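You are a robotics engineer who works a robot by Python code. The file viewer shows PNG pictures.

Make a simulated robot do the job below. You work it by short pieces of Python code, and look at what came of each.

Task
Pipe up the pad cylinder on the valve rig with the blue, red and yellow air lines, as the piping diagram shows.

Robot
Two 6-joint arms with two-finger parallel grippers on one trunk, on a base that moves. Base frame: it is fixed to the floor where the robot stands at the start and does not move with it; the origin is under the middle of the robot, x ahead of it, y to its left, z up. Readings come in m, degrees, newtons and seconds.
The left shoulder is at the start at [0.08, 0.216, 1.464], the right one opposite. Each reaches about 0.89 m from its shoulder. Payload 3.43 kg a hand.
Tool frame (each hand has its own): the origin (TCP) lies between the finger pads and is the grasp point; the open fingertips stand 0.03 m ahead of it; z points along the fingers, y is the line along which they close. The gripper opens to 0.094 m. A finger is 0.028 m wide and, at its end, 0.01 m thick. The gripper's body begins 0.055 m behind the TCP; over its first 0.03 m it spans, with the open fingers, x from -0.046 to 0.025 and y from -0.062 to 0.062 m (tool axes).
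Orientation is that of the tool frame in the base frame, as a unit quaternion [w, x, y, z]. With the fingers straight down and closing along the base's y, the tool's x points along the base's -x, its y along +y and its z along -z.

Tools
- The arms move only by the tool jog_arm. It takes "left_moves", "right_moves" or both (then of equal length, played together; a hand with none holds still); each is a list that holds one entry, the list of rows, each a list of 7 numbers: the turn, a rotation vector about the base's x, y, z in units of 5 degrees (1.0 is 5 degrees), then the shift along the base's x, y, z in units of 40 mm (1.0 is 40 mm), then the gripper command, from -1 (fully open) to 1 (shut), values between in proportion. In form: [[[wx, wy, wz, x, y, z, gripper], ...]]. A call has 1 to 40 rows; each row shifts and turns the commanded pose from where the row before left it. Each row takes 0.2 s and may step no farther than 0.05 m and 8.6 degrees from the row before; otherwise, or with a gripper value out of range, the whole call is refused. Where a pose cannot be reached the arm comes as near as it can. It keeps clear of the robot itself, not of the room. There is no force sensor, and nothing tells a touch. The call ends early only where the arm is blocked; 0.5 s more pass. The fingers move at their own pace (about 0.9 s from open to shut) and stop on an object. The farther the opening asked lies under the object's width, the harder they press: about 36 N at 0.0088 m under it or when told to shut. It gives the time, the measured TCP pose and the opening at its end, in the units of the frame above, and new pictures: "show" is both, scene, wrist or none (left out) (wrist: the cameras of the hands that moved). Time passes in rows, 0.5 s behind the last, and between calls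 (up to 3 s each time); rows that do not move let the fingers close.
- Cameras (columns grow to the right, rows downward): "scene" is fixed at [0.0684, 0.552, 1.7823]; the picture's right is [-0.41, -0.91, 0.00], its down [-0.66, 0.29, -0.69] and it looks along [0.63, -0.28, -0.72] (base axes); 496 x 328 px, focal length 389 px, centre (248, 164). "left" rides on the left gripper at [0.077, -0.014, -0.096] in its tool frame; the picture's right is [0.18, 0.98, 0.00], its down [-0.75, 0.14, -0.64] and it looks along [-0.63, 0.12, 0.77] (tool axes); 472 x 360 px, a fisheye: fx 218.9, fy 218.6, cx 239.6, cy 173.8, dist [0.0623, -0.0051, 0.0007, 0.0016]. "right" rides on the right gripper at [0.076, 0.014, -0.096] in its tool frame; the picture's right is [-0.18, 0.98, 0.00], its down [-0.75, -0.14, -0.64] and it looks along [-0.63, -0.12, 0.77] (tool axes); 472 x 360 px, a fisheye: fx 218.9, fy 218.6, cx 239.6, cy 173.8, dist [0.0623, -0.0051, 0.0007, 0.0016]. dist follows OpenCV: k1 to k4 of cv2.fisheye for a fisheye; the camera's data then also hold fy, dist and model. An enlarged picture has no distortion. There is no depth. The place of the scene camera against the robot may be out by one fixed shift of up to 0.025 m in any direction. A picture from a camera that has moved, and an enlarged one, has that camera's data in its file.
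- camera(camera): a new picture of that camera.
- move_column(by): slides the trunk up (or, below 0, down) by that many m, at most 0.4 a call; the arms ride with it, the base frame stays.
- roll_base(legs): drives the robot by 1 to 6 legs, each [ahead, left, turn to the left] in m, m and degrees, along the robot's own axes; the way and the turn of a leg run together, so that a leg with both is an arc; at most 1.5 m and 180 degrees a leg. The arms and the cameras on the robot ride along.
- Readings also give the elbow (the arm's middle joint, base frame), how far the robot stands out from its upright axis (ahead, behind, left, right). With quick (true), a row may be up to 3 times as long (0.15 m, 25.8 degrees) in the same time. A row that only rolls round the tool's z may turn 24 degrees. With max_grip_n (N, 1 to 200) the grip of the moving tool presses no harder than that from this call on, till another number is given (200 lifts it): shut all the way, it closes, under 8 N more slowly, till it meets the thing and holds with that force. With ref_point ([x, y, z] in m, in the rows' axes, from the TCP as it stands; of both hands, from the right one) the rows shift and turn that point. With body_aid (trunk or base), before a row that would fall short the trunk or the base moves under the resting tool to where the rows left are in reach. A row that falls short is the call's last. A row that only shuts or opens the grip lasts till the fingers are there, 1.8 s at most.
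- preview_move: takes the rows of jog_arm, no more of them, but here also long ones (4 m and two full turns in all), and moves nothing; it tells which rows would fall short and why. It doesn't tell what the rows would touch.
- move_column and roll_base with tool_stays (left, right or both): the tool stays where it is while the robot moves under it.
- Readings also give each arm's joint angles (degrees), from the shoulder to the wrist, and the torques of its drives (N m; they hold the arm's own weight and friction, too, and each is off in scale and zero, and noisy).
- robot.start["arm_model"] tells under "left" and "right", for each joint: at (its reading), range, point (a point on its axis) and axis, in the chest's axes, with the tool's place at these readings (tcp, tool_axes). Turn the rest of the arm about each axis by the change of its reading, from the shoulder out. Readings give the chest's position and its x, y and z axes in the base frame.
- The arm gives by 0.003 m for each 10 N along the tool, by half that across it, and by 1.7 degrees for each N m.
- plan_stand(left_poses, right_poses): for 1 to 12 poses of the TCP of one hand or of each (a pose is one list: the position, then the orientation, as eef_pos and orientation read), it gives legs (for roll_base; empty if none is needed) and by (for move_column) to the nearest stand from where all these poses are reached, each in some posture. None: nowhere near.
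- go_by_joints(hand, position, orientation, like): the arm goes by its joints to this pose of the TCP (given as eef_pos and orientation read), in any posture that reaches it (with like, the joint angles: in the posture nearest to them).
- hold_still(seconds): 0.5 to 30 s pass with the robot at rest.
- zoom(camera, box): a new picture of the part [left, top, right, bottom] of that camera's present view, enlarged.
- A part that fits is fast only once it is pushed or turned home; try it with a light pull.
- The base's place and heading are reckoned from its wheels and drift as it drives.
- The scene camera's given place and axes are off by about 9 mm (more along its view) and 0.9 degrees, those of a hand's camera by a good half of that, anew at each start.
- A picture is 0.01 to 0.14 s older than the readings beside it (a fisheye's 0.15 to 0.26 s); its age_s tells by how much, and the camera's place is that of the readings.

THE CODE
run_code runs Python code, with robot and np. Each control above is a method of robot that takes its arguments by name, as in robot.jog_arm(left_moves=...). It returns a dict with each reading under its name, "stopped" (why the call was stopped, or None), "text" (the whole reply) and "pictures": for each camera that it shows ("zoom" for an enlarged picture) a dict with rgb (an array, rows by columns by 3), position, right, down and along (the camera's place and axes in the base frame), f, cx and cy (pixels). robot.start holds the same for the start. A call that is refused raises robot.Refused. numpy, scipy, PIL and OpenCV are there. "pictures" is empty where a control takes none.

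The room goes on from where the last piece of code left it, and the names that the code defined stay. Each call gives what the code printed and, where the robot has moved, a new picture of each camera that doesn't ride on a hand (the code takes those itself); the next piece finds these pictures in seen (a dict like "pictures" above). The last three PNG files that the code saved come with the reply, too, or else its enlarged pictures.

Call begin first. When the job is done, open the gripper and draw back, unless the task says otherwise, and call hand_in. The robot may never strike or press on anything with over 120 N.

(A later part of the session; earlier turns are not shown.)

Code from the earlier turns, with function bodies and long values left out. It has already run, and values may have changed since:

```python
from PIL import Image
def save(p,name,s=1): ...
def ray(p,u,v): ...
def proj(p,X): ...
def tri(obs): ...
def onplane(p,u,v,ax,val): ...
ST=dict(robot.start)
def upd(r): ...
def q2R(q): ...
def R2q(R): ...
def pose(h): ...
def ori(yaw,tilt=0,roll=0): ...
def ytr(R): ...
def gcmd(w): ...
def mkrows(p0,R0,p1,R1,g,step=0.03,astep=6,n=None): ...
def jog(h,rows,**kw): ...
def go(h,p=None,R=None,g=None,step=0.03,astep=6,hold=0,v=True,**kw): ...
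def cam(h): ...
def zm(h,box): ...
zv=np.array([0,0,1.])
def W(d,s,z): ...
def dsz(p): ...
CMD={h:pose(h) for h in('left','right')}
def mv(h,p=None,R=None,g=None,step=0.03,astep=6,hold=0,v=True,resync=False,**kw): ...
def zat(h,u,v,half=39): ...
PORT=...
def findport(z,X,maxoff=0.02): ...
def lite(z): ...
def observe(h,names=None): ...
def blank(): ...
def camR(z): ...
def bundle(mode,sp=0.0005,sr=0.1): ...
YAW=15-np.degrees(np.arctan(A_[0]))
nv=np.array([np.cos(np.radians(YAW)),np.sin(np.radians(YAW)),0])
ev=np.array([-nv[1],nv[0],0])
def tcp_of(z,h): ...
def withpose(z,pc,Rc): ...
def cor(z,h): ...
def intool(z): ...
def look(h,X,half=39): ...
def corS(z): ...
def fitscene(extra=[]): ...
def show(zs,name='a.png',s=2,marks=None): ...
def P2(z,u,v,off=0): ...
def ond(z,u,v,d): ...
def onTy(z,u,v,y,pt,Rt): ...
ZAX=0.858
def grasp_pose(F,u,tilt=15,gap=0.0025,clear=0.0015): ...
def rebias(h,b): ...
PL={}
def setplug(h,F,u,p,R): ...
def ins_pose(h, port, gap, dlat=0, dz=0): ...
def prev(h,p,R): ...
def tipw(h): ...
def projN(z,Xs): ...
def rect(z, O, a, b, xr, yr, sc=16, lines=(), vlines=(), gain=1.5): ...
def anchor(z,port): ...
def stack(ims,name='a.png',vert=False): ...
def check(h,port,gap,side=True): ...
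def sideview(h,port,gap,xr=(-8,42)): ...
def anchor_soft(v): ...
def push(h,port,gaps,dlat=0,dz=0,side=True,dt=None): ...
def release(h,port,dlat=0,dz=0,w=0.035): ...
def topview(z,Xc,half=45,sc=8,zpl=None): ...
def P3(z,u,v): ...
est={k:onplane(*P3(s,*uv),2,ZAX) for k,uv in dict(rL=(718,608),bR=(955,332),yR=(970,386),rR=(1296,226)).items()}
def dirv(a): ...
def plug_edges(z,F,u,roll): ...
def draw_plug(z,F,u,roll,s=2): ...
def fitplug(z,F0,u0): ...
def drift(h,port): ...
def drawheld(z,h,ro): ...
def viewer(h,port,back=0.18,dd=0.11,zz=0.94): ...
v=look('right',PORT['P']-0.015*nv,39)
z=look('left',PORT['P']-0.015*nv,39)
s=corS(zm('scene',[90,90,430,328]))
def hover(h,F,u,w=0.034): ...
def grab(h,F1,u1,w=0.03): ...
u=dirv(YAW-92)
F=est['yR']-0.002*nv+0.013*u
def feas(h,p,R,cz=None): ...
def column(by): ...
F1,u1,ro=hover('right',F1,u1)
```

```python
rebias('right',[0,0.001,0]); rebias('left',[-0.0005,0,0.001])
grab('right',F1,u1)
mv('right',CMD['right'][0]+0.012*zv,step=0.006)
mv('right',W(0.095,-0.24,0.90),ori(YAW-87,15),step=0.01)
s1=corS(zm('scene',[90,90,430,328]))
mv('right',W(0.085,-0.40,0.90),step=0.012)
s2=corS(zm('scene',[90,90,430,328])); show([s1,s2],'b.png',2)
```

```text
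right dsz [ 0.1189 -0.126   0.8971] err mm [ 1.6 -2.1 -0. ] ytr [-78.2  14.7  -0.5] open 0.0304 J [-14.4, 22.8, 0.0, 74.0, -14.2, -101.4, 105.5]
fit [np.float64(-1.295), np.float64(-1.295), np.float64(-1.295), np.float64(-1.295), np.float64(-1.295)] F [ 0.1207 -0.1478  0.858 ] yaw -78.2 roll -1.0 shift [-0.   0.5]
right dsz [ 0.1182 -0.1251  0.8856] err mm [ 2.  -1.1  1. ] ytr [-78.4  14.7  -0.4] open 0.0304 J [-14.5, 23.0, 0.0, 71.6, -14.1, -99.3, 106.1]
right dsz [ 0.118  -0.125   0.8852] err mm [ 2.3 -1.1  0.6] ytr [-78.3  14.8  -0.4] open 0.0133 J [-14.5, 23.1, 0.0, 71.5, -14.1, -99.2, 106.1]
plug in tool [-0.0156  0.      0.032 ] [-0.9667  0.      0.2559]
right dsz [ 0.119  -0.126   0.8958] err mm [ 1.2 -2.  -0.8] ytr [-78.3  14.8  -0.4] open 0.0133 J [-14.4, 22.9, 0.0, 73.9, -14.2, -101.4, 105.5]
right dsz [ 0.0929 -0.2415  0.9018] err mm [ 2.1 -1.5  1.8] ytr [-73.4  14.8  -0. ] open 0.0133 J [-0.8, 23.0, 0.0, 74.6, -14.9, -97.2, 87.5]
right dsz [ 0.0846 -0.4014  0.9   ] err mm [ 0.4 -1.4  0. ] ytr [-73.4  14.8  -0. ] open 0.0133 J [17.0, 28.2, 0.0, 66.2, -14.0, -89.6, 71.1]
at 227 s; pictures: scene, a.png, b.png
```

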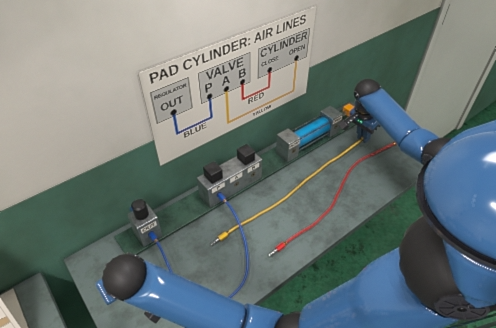

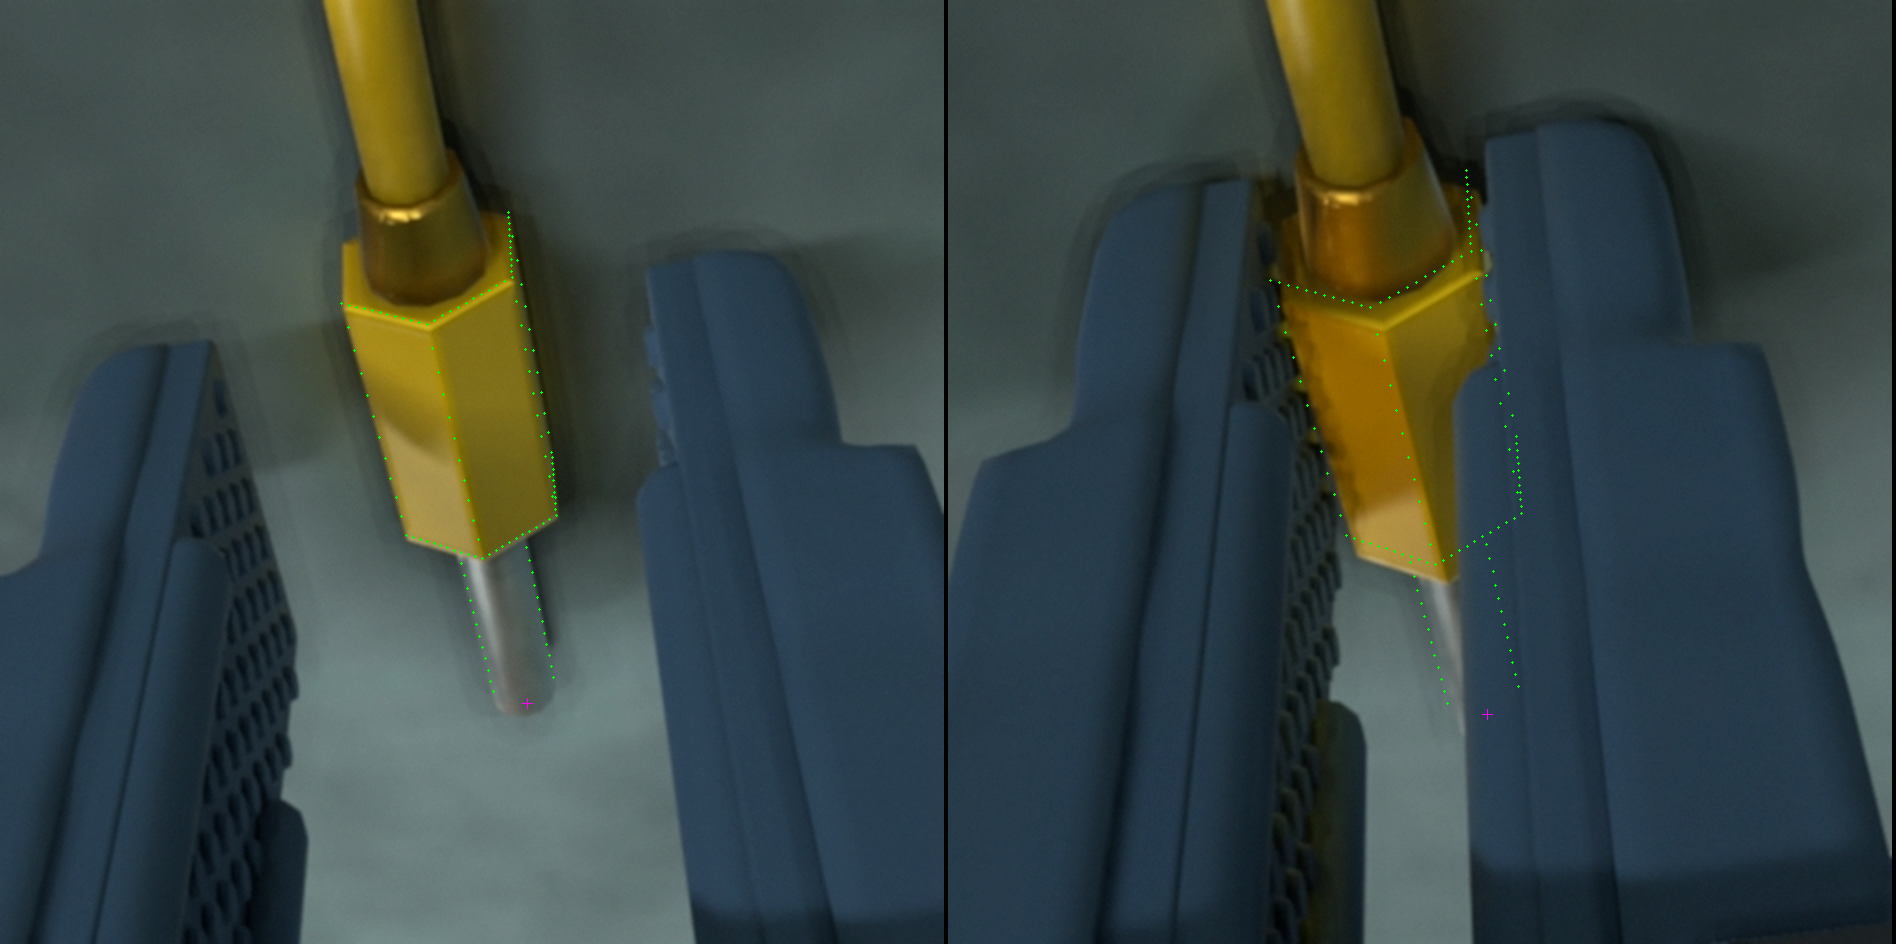

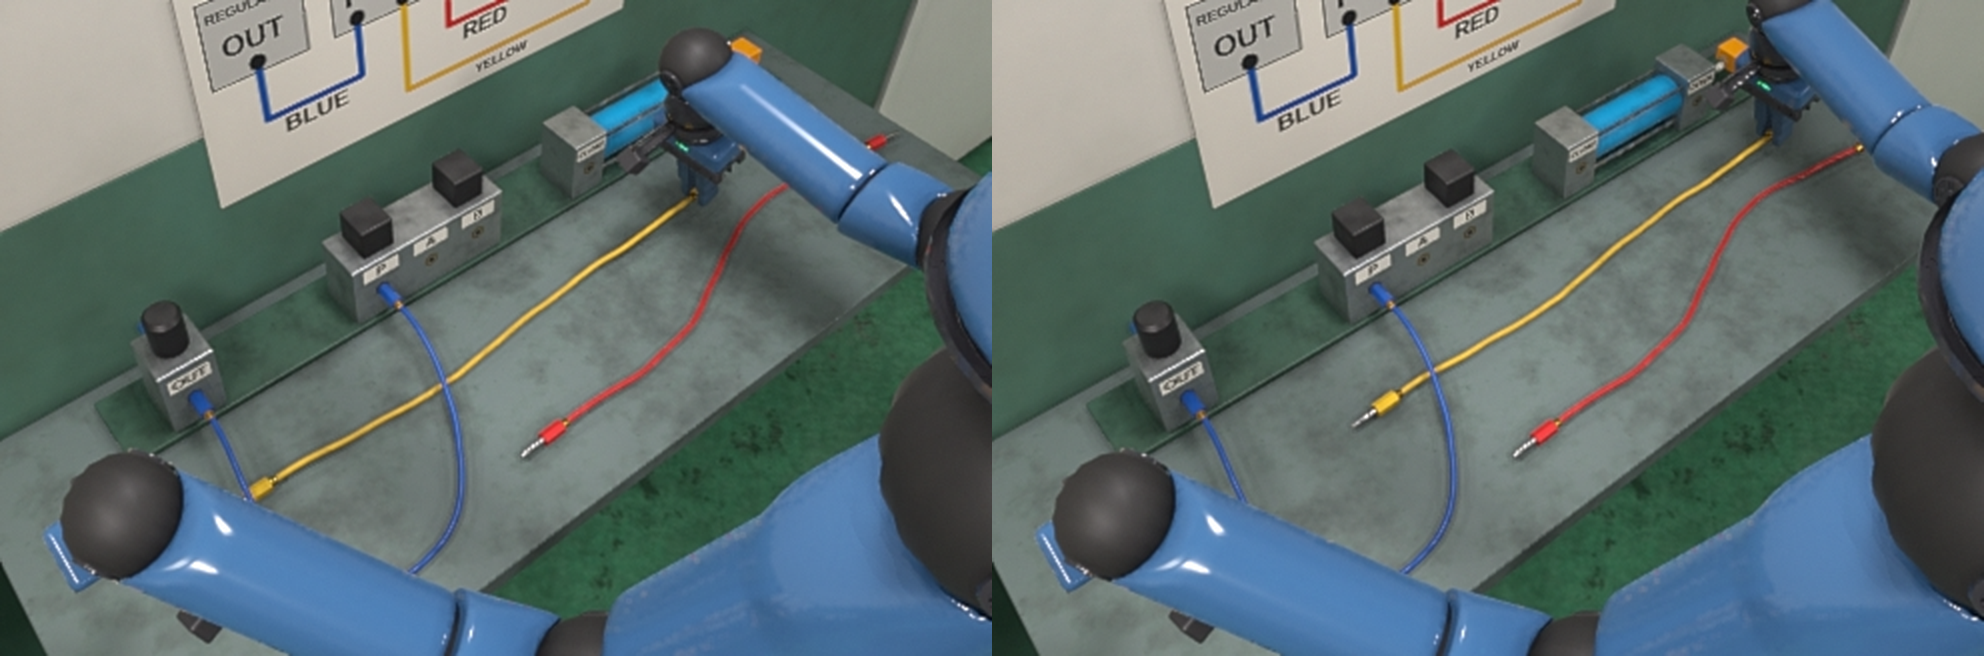

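```python
rebias('right',[0.0015,-0.0014,0.0003])
print(feas('right',W(0.09,-0.545,0.90),CMD['right'][1]))
mv('right',W(0.09,-0.545,0.90),step=0.012)
s1=corS(zm('scene',[90,90,430,328]))
mv('right',W(0.08,-0.505,0.905),ori(YAW-70,15),step=0.008,astep=3)
s2=corS(zm('scene',[90,90,430,328])); show([s1,s2],'b.png',2); save(cam('right'),'a.png',2)
```

```text
(0.655, 71.8)
right dsz [ 0.0904 -0.5457  0.9008] err mm [-0.4 -0.7  0.8] ytr [-73.4  14.8  -0. ] open 0.0133 J [31.2, 39.6, 0.0, 46.5, -12.7, -78.3, 59.2]
right dsz [ 0.0788 -0.5034  0.9059] err mm [1.2 1.6 0.9] ytr [-56.6  15.   -0.2] open 0.0133 J [27.9, 34.0, 0.0, 57.5, -10.5, -80.7, 44.5]
at 231 s; pictures: scene, b.png, a.png
```

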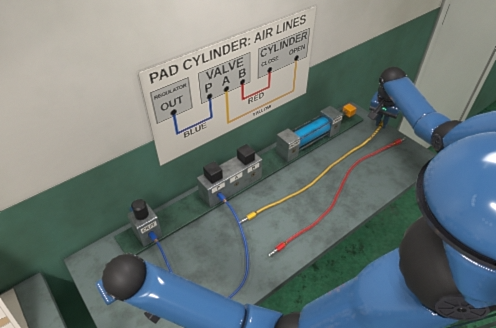

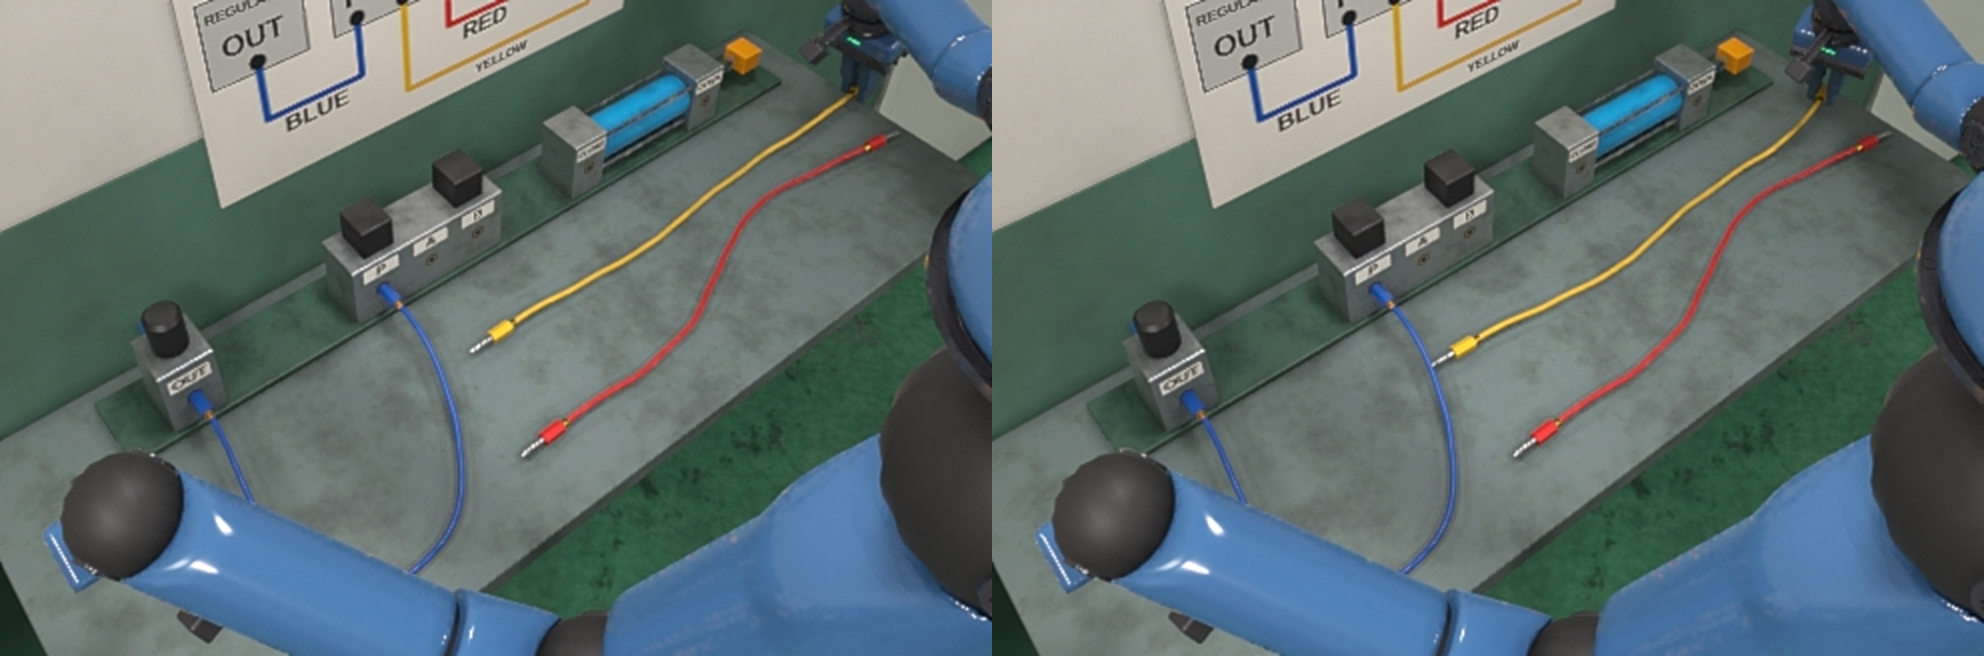

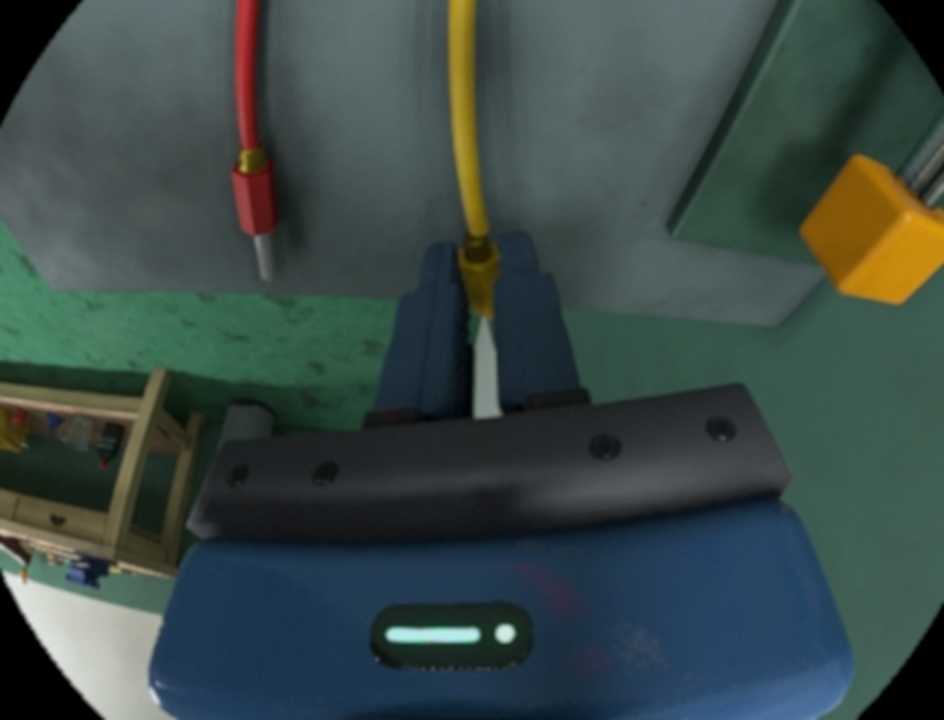

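```python
mv('right',W(0.075,-0.525,0.90),ori(YAW-75,15),step=0.008,astep=3)
mv('right',W(0.075,-0.525,0.8855),step=0.004,hold=1)
mv('right',g=gcmd(0.03),hold=3)
mv('right',W(0.075,-0.525,0.925),step=0.012)
save(cam('right'),'a.png',2)
mv('right',W(0.12,-0.45,0.97),ori(YAW-30,25),astep=7,g=-1)
s=corS(zm('scene',[90,90,430,328])); show([s],'b.png',3)
```

```text
right dsz [ 0.0749 -0.5251  0.8994] err mm [ 0.1 -0.1 -0.6] ytr [-61.2  14.7  -0.1] open 0.0133 J [29.4, 38.2, 0.0, 49.0, -11.0, -77.2, 48.5]
right dsz [ 0.0744 -0.524   0.8852] err mm [ 0.6  1.  -0.3] ytr [-61.2  14.7  -0.1] open 0.0133 J [29.3, 39.0, 0.0, 45.0, -11.2, -74.0, 49.1]
right dsz [ 0.0742 -0.5239  0.8849] err mm [ 0.8  1.1 -0.6] ytr [-61.2  14.7  -0.1] open 0.0302 J [29.3, 39.1, 0.0, 44.7, -11.2, -73.8, 49.2]
right dsz [ 0.0759 -0.5234  0.9257] err mm [-0.9  1.6  0.7] ytr [-61.2  14.7  -0.1] open 0.0302 J [29.3, 37.2, 0.0, 55.5, -10.8, -82.5, 47.4]
right dsz [ 0.1191 -0.45    0.9705] err mm [0.9 0.  0.5] ytr [-16.3  24.5  -0.2] open 0.0939 J [27.9, 16.1, 0.0, 95.3, -1.6, -86.9, 3.1]
at 238 s; pictures: scene, a.png, b.png
```

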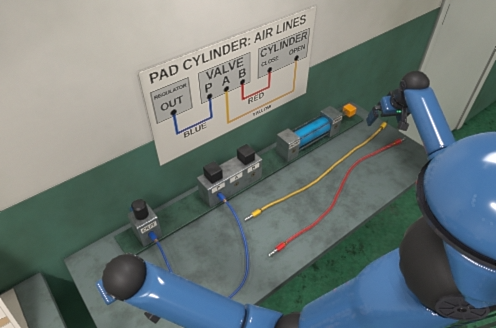

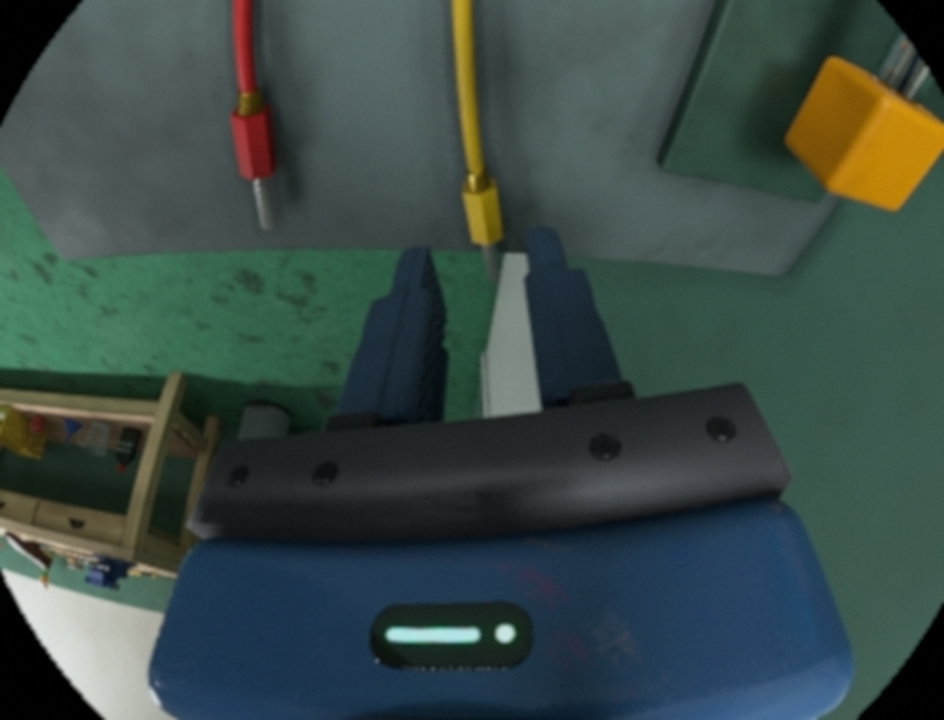

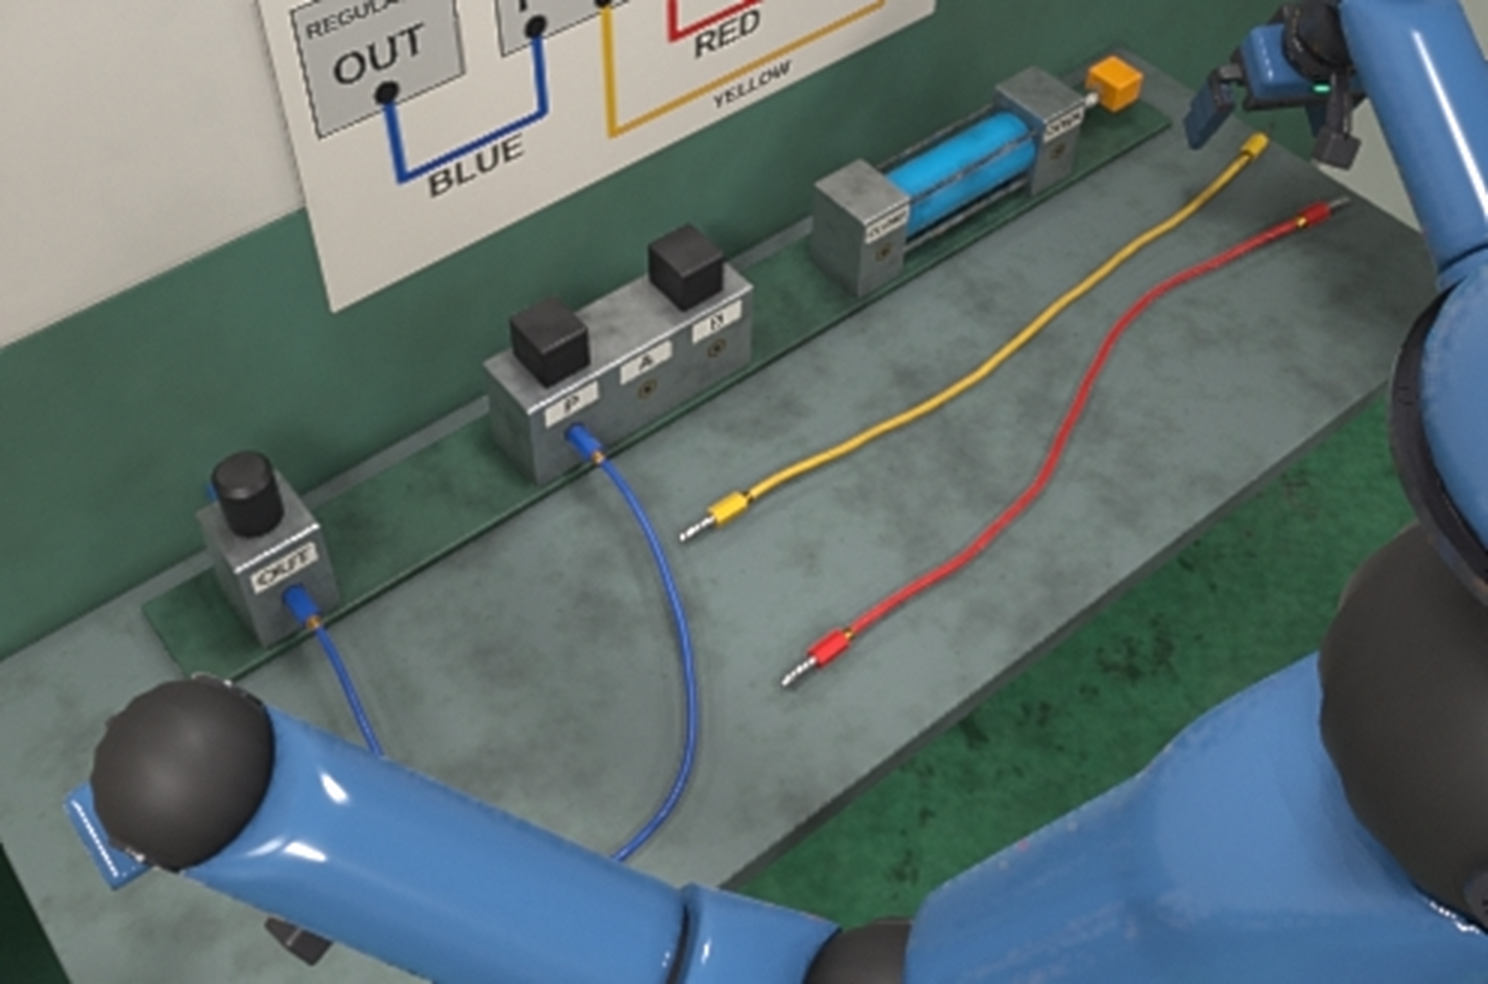

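```python
def rough(s,body,tip):
    b=onplane(*P3(s,*body),2,ZAX); t=onplane(*P3(s,*tip),2,ZAX); u=(t-b)/np.linalg.norm(t-b); print('body',dsz(b),'yaw',np.degrees(np.arctan2(u[1],u[0])))
    return b+0.013*u-0.002*nv+0.002*ev,u
F,u=rough(s,(728,508),(682,537))
mv('left',W(0.13,0.2,0.99),ori(YAW+45,20),astep=7)
F1,u1,ro=hover('left',F,u); drift('left','P'); drift('left','A')
```

```text
body [0.0949 0.0833 0.858 ] yaw 103.43852364023904
left dsz [0.1304 0.2006 0.9893] err mm [-0.4  0.6 -0.7] ytr [58.8 20.   0.4] open 0.0349 J [-11.2, 15.2, 0.0, 101.4, -17.0, -104.4, 48.8]
left dsz [0.0962 0.0735 0.956 ] err mm [ 0.7 -1.   0.9] ytr [103.5  15.1   0.1] open 0.0349 J [-23.1, 32.6, 0.0, 68.6, -14.6, -106.4, 108.0]
left dsz [0.0959 0.0734 0.9199] err mm [ 1.1 -1.1 -0.2] ytr [103.4  14.9   0.1] open 0.0349 J [-23.1, 32.4, 0.0, 62.7, -14.2, -100.4, 109.4]
fit [np.float64(-1.384), np.float64(-1.384), np.float64(-1.384), np.float64(-1.384), np.float64(-1.384)] F [0.0941 0.0999 0.858 ] yaw 103.0 roll 1.5 shift [ 1.7 -2.8]
port not seen
drift A n,e,z mm [-2.2  0.7 -1.1] ray [ 0.49  0.67 -0.55]
at 244 s; pictures: scene, a.png, b.png
```

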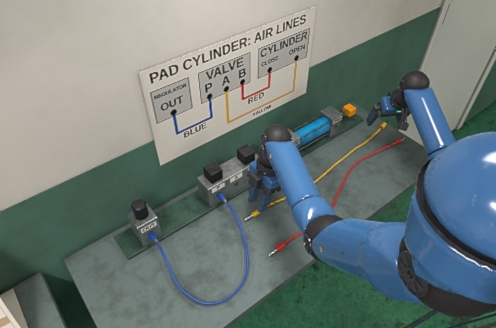

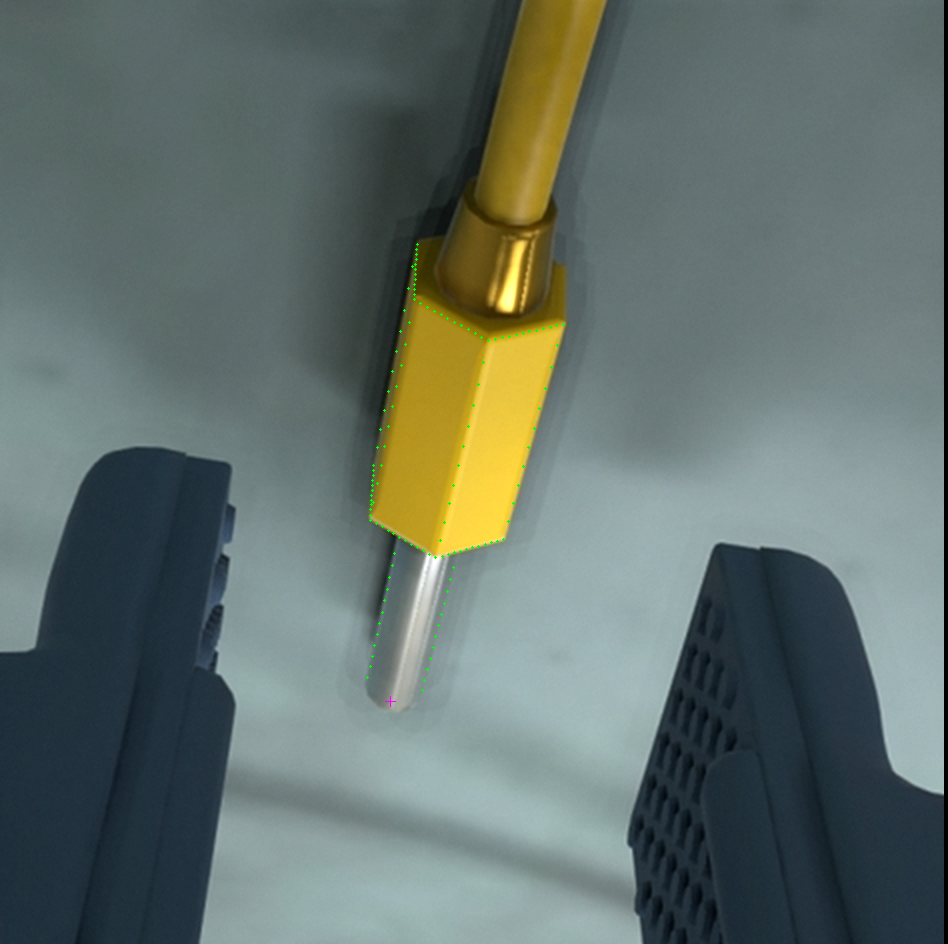

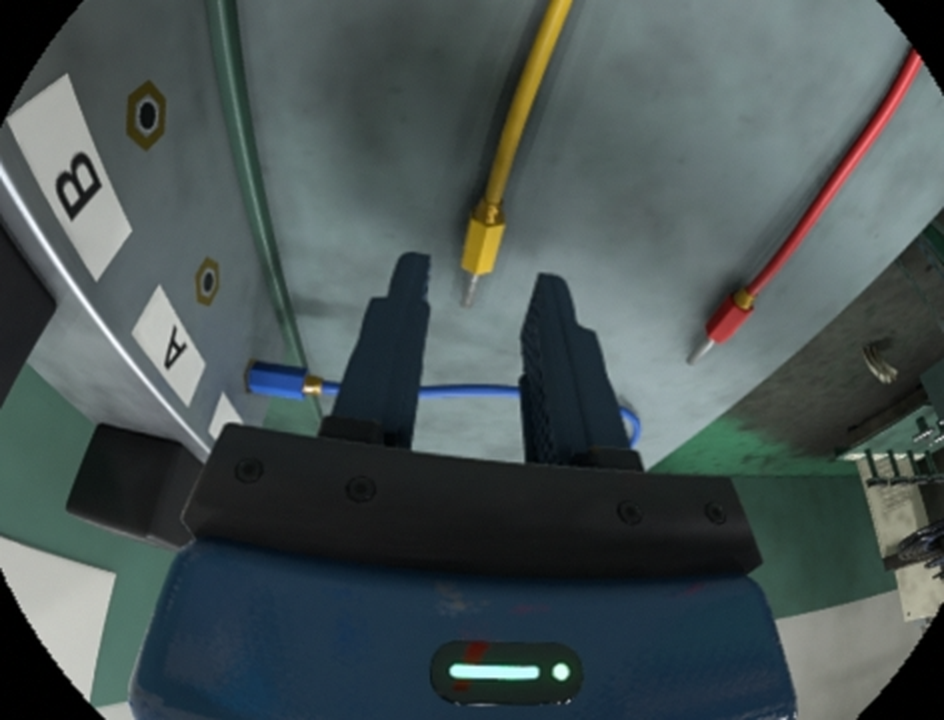

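```python
rebias('left',[0.0005,-0.0005,0])
grab('left',F1,u1); imA=np.array(Image.open('a.png'))
mv('left',CMD['left'][0]+0.02*zv,step=0.007)
mv('left',W(0.092,0.078,0.955),ori(YAW+75,15),step=0.012,astep=4)
p,R=ins_pose('left','A',0.03)
mv('left',p+0.025*zv,R,step=0.01,astep=4)
mv('left',p,R,step=0.01,hold=2)
s2=corS(zm('scene',[90,90,430,328])); show([s2],'b.png',2)
```

```text
left dsz [0.0942 0.0763 0.8964] err mm [ 0.1  0.2 -0.7] ytr [102.8  15.   -0. ] open 0.0298 J [-22.9, 32.8, 0.0, 57.8, -14.1, -96.0, 109.8]
fit [np.float64(-1.317), np.float64(-1.317), np.float64(-1.317), np.float64(-1.317), np.float64(-1.317)] F [0.0973 0.0991 0.858 ] yaw 102.8 roll 1.5 shift [-0.8  3.1]
left dsz [0.098  0.0766 0.8843] err mm [-1.7  0.9 -0.3] ytr [102.8  15.   -0. ] open 0.0298 J [-23.0, 32.6, 0.0, 55.8, -14.0, -93.9, 110.5]
left dsz [0.0976 0.0764 0.8843] err mm [-1.3  0.7 -0.3] ytr [102.8  15.   -0. ] open 0.0136 J [-23.0, 32.7, 0.0, 55.6, -14.0, -93.8, 110.5]
plug in tool [-0.0158  0.      0.0316] [-0.9658  0.      0.2594]
left dsz [0.0985 0.0769 0.9055] err mm [-2.2  1.3  0.9] ytr [102.8  15.   -0. ] open 0.0136 J [-23.0, 32.0, 0.0, 60.6, -14.1, -97.9, 109.4]
left dsz [0.0916 0.08   0.9549] err mm [ 0.4  2.  -0.1] ytr [88.6 14.9  0.4] open 0.0136 J [-22.8, 30.6, 0.0, 72.1, -15.3, -104.1, 92.5]
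left dsz [0.0835 0.0847 0.9515] err mm [-0.   1.3 -1.3] ytr [13.6 14.7  0.1] open 0.0136 J [-17.9, 22.6, 0.0, 84.6, -4.3, -92.9, 15.6]
left dsz [0.0846 0.0849 0.9273] err mm [-1.1  1.5 -0.5] ytr [13.6 14.7  0.2] open 0.0136 J [-17.9, 21.8, 0.0, 81.2, -4.3, -88.8, 15.9]
at 256 s; pictures: scene, a.png, b.png
```

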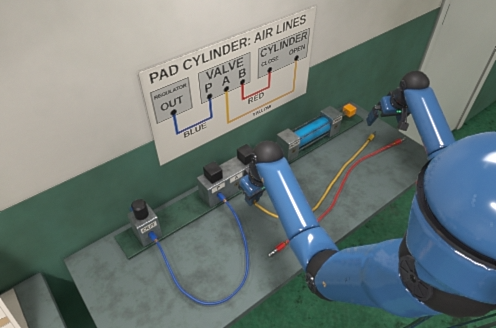

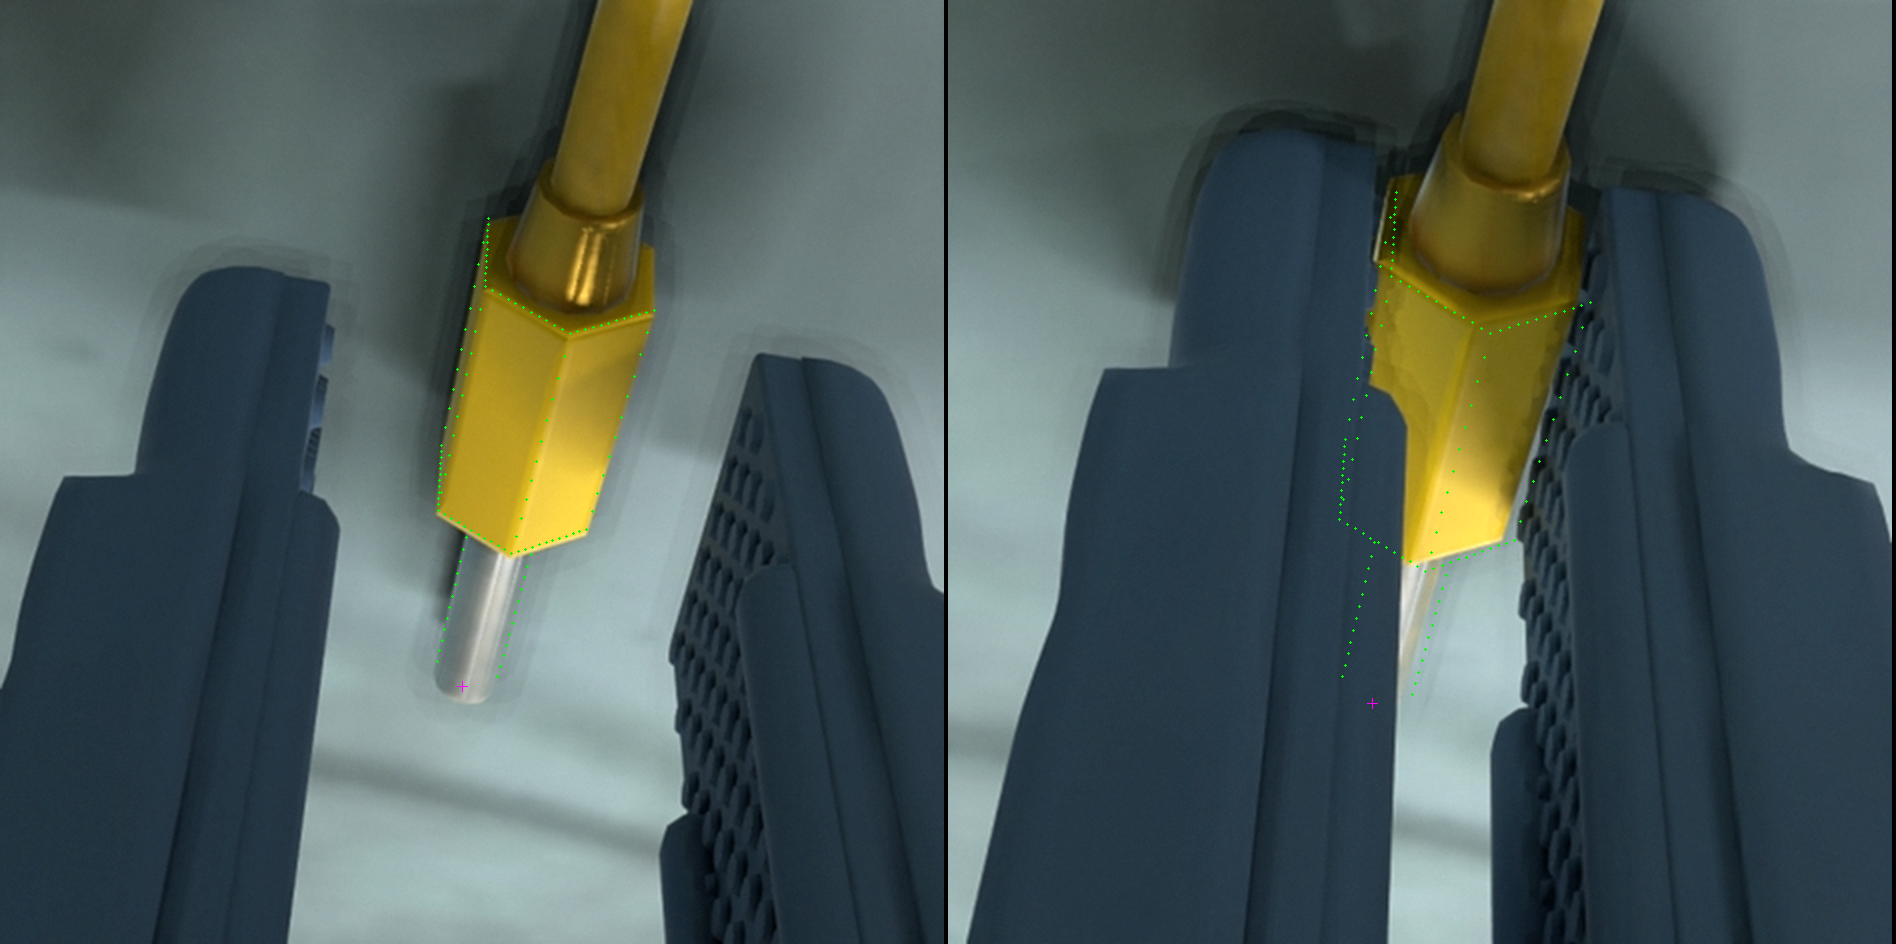

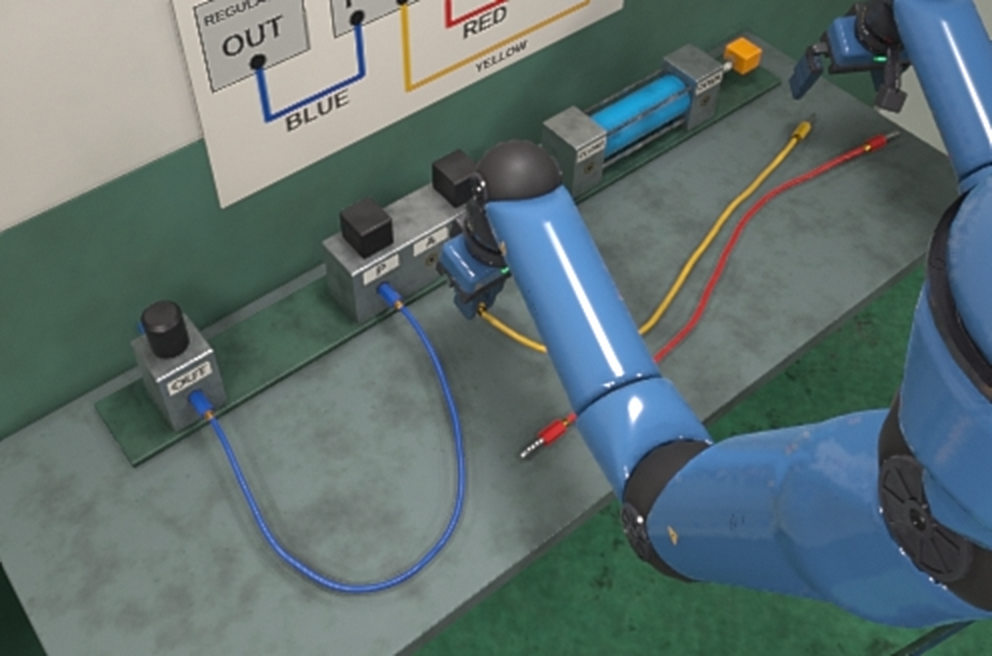

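```python
PL['left']['F'][1]=-0.0007
rebias('left',[-0.0008,0.001,-0.0003])
p1,R1=viewer('right','A')
mv('right',W(0.13,-0.22,0.965),ori(YAW+45,35),astep=7)
mv('right',p1,R1,hold=2)
p,R=ins_pose('left','A',0.006); mv('left',p,R,step=0.005,hold=2)
check('left','A',0.006)
```

```text
right dsz [ 0.129  -0.2185  0.9644] err mm [ 1.   1.5 -0.6] ytr [58.7 34.7 -0.2] open 0.0939 J [15.1, 6.9, 0.0, 103.3, 29.1, -90.1, -53.4]
right dsz [ 0.1097 -0.096   0.9392] err mm [ 0.3  0.7 -0.8] ytr [85.8 34.5 -0.1] open 0.0939 J [1.2, 14.9, 0.0, 88.3, 32.6, -90.7, -67.8]
left dsz [0.0585 0.0842 0.9285] err mm [0.9 0.1 0.7] ytr [13.6 14.7  0.2] open 0.0136 J [-17.2, 26.0, 0.0, 74.9, -4.1, -86.7, 15.4]
anchor shift mm [1.  0.1 1.7]
at 261 s; pictures: scene, a.png
```

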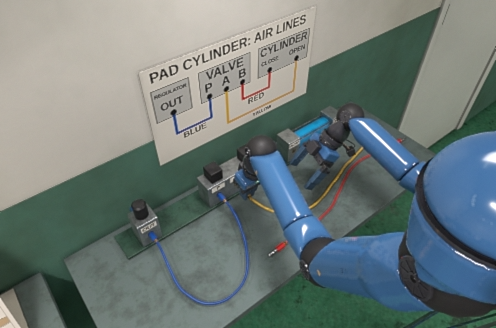

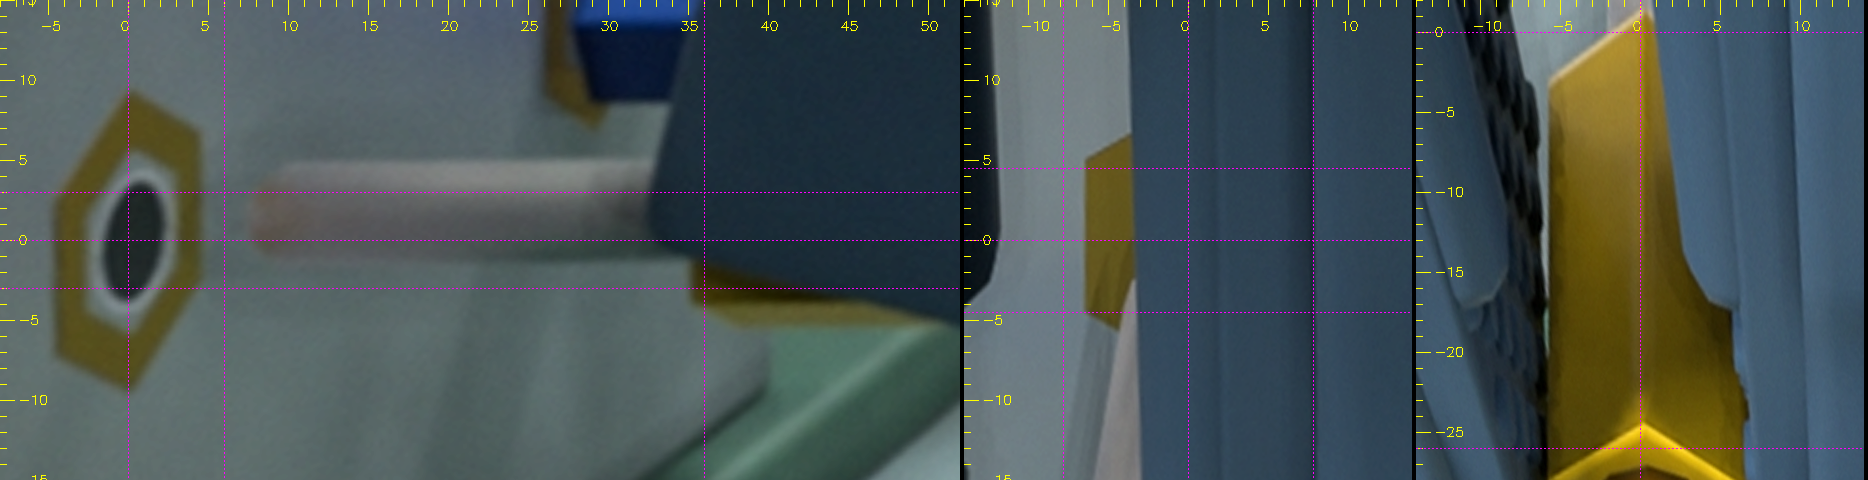

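```python
dl,dz_=-0.0013,-0.0015
p,R=ins_pose('left','A',0.003,dl,dz_); mv('left',p,R,step=0.002,hold=2)
check('left','A',0.003); print(ST['left_joint torques'])
```

```text
left dsz [0.0552 0.0825 0.9271] err mm [ 1.2 -0.2  0.8] ytr [13.6 14.7  0.2] open 0.0136 J [-17.3, 26.6, 0.0, 73.7, -4.2, -86.1, 15.5]
no anchor
[0.28, 17.41, -0.61, 6.74, -0.16, 0.4, -0.08]
at 262 s; pictures: scene, a.png
```

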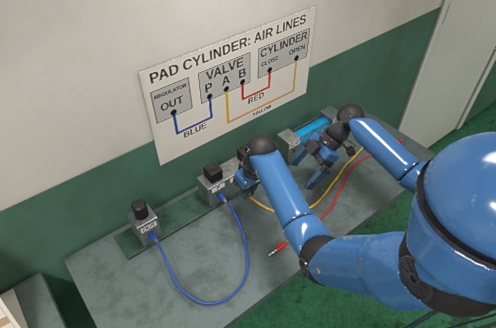

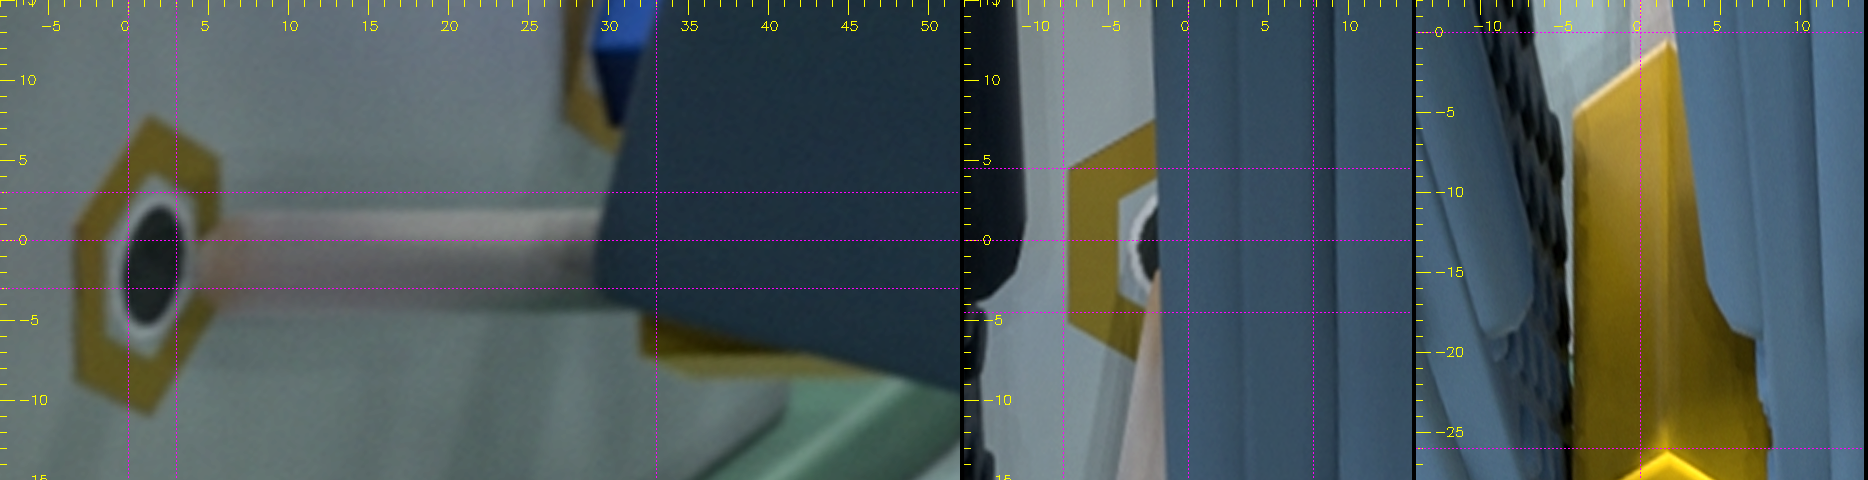

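```python
dl,dz_=-0.0005,-0.002
p,R=ins_pose('left','A',0.006,dl,dz_); mv('left',p,R,step=0.002,hold=2)
check('left','A',0.006); im1=np.array(Image.open('a.png'))
push('left','A',[0.001,-0.005],dl,dz_); im2=np.array(Image.open('a.png')); stack([im1,im2],vert=True)
```

```text
left dsz [0.0596 0.0847 0.9277] err mm [-0.2  1.2  1.9] ytr [13.6 14.7  0.2] open 0.0136 J [-17.3, 26.0, 0.0, 74.6, -4.2, -86.3, 15.5]
anchor shift mm [1.  0.1 1.7]
left dsz [0.0544 0.0842 0.9264] err mm [0.1 0.6 0.6] ytr [13.6 14.7  0.2] open 0.0136 J [-17.2, 26.7, 0.0, 73.2, -4.1, -85.7, 15.4]
   gap 0.001 tq [0.23, 17.31, -0.9, 7.13, -0.16, 0.34, -0.06]
left dsz [0.0488 0.0832 0.9276] err mm [-0.3 -0.4  1.8] ytr [13.6 14.8  0.2] open 0.0136 J [-17.0, 27.8, 0.0, 71.6, -4.1, -85.1, 15.2]
   gap -0.005 tq [0.87, 17.15, -0.87, 6.53, -0.32, 0.54, -0.06]
at 265 s; pictures: scene, a.png
```

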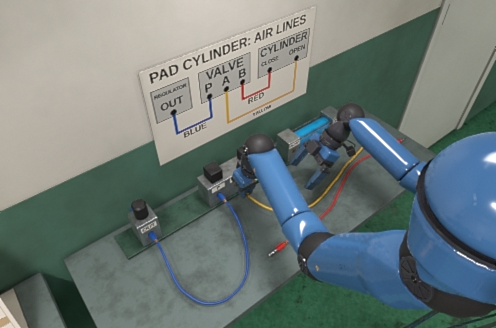

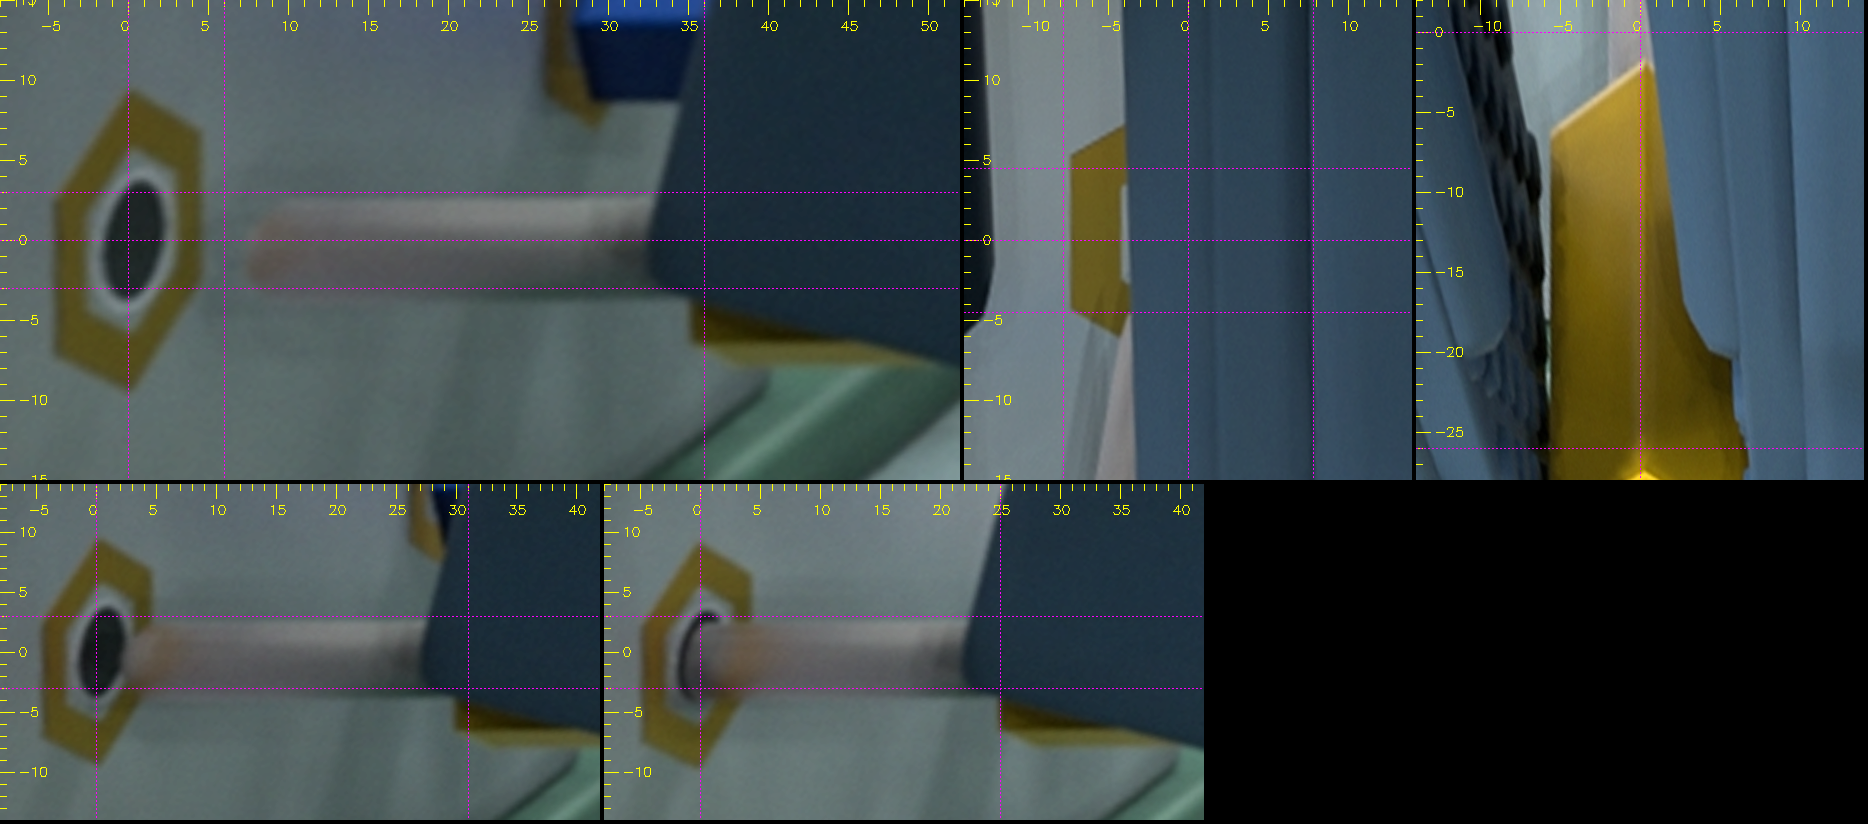

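```python
dz_=-0.0017
push('left','A',[-0.016,-0.027,-0.035],dl,dz_,dt=[0,0.6,1.1]); im1=np.array(Image.open('a.png'))
push('left','A',[-0.039,-0.042,-0.0445],dl,dz_,dt=[1.2,1.5,1.8]); im2=np.array(Image.open('a.png'))
stack([im1,im2],vert=True)
```

```text
left dsz [0.0373 0.0828 0.9275] err mm [ 0.1 -0.8  1.4] ytr [13.6 14.9  0.2] open 0.0136 J [-16.7, 29.8, 0.0, 68.4, -4.0, -83.7, 15.1]
   gap -0.016 tq [1.46, 17.67, -1.02, 5.99, -0.4, 0.79, -0.09]
left dsz [0.0331 0.0832 0.9272] err mm [-6.4 -0.4  1.4] ytr [13.6 14.8  0.3] open 0.0136 J [-16.6, 31.2, 0.0, 65.8, -4.1, -82.8, 15.0]
   gap -0.027 tq [1.82, 23.37, -1.05, 8.5, -0.8, 2.59, 0.0]
left dsz [0.024  0.0828 0.9277] err mm [-5.  -0.7  2.1] ytr [13.6 15.3  0. ] open 0.0136 J [-16.2, 32.6, 0.0, 63.4, -3.9, -81.2, 14.7]
   gap -0.035 tq [3.04, 23.04, -1.01, 7.79, -0.9, 2.24, -0.08]
left dsz [0.0216 0.083  0.9269] err mm [-6.6 -0.6  1.3] ytr [13.5 15.1  0.2] open 0.0136 J [-16.2, 33.2, 0.0, 62.4, -3.8, -81.2, 14.7]
   gap -0.039 tq [2.98, 25.78, -0.75, 9.01, -1.33, 3.54, 0.02]
left dsz [0.0216 0.083  0.9268] err mm [-9.4 -0.6  1.4] ytr [13.4 15.2  0.3] open 0.0136 J [-16.2, 33.5, 0.0, 61.6, -4.0, -80.7, 14.7]
   gap -0.042 tq [4.43, 26.51, -0.76, 9.28, -1.69, 4.18, -0.05]
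left dsz [0.0217 0.083  0.9267] err mm [-11.9  -0.6   1.4] ytr [13.5 15.3  0.3] open 0.0136 J [-16.2, 33.4, 0.0, 61.7, -4.0, -80.6, 14.7]
   gap -0.0445 tq [4.11, 28.91, -0.56, 9.66, -1.69, 5.34, -0.04]
at 272 s; pictures: scene, a.png
```

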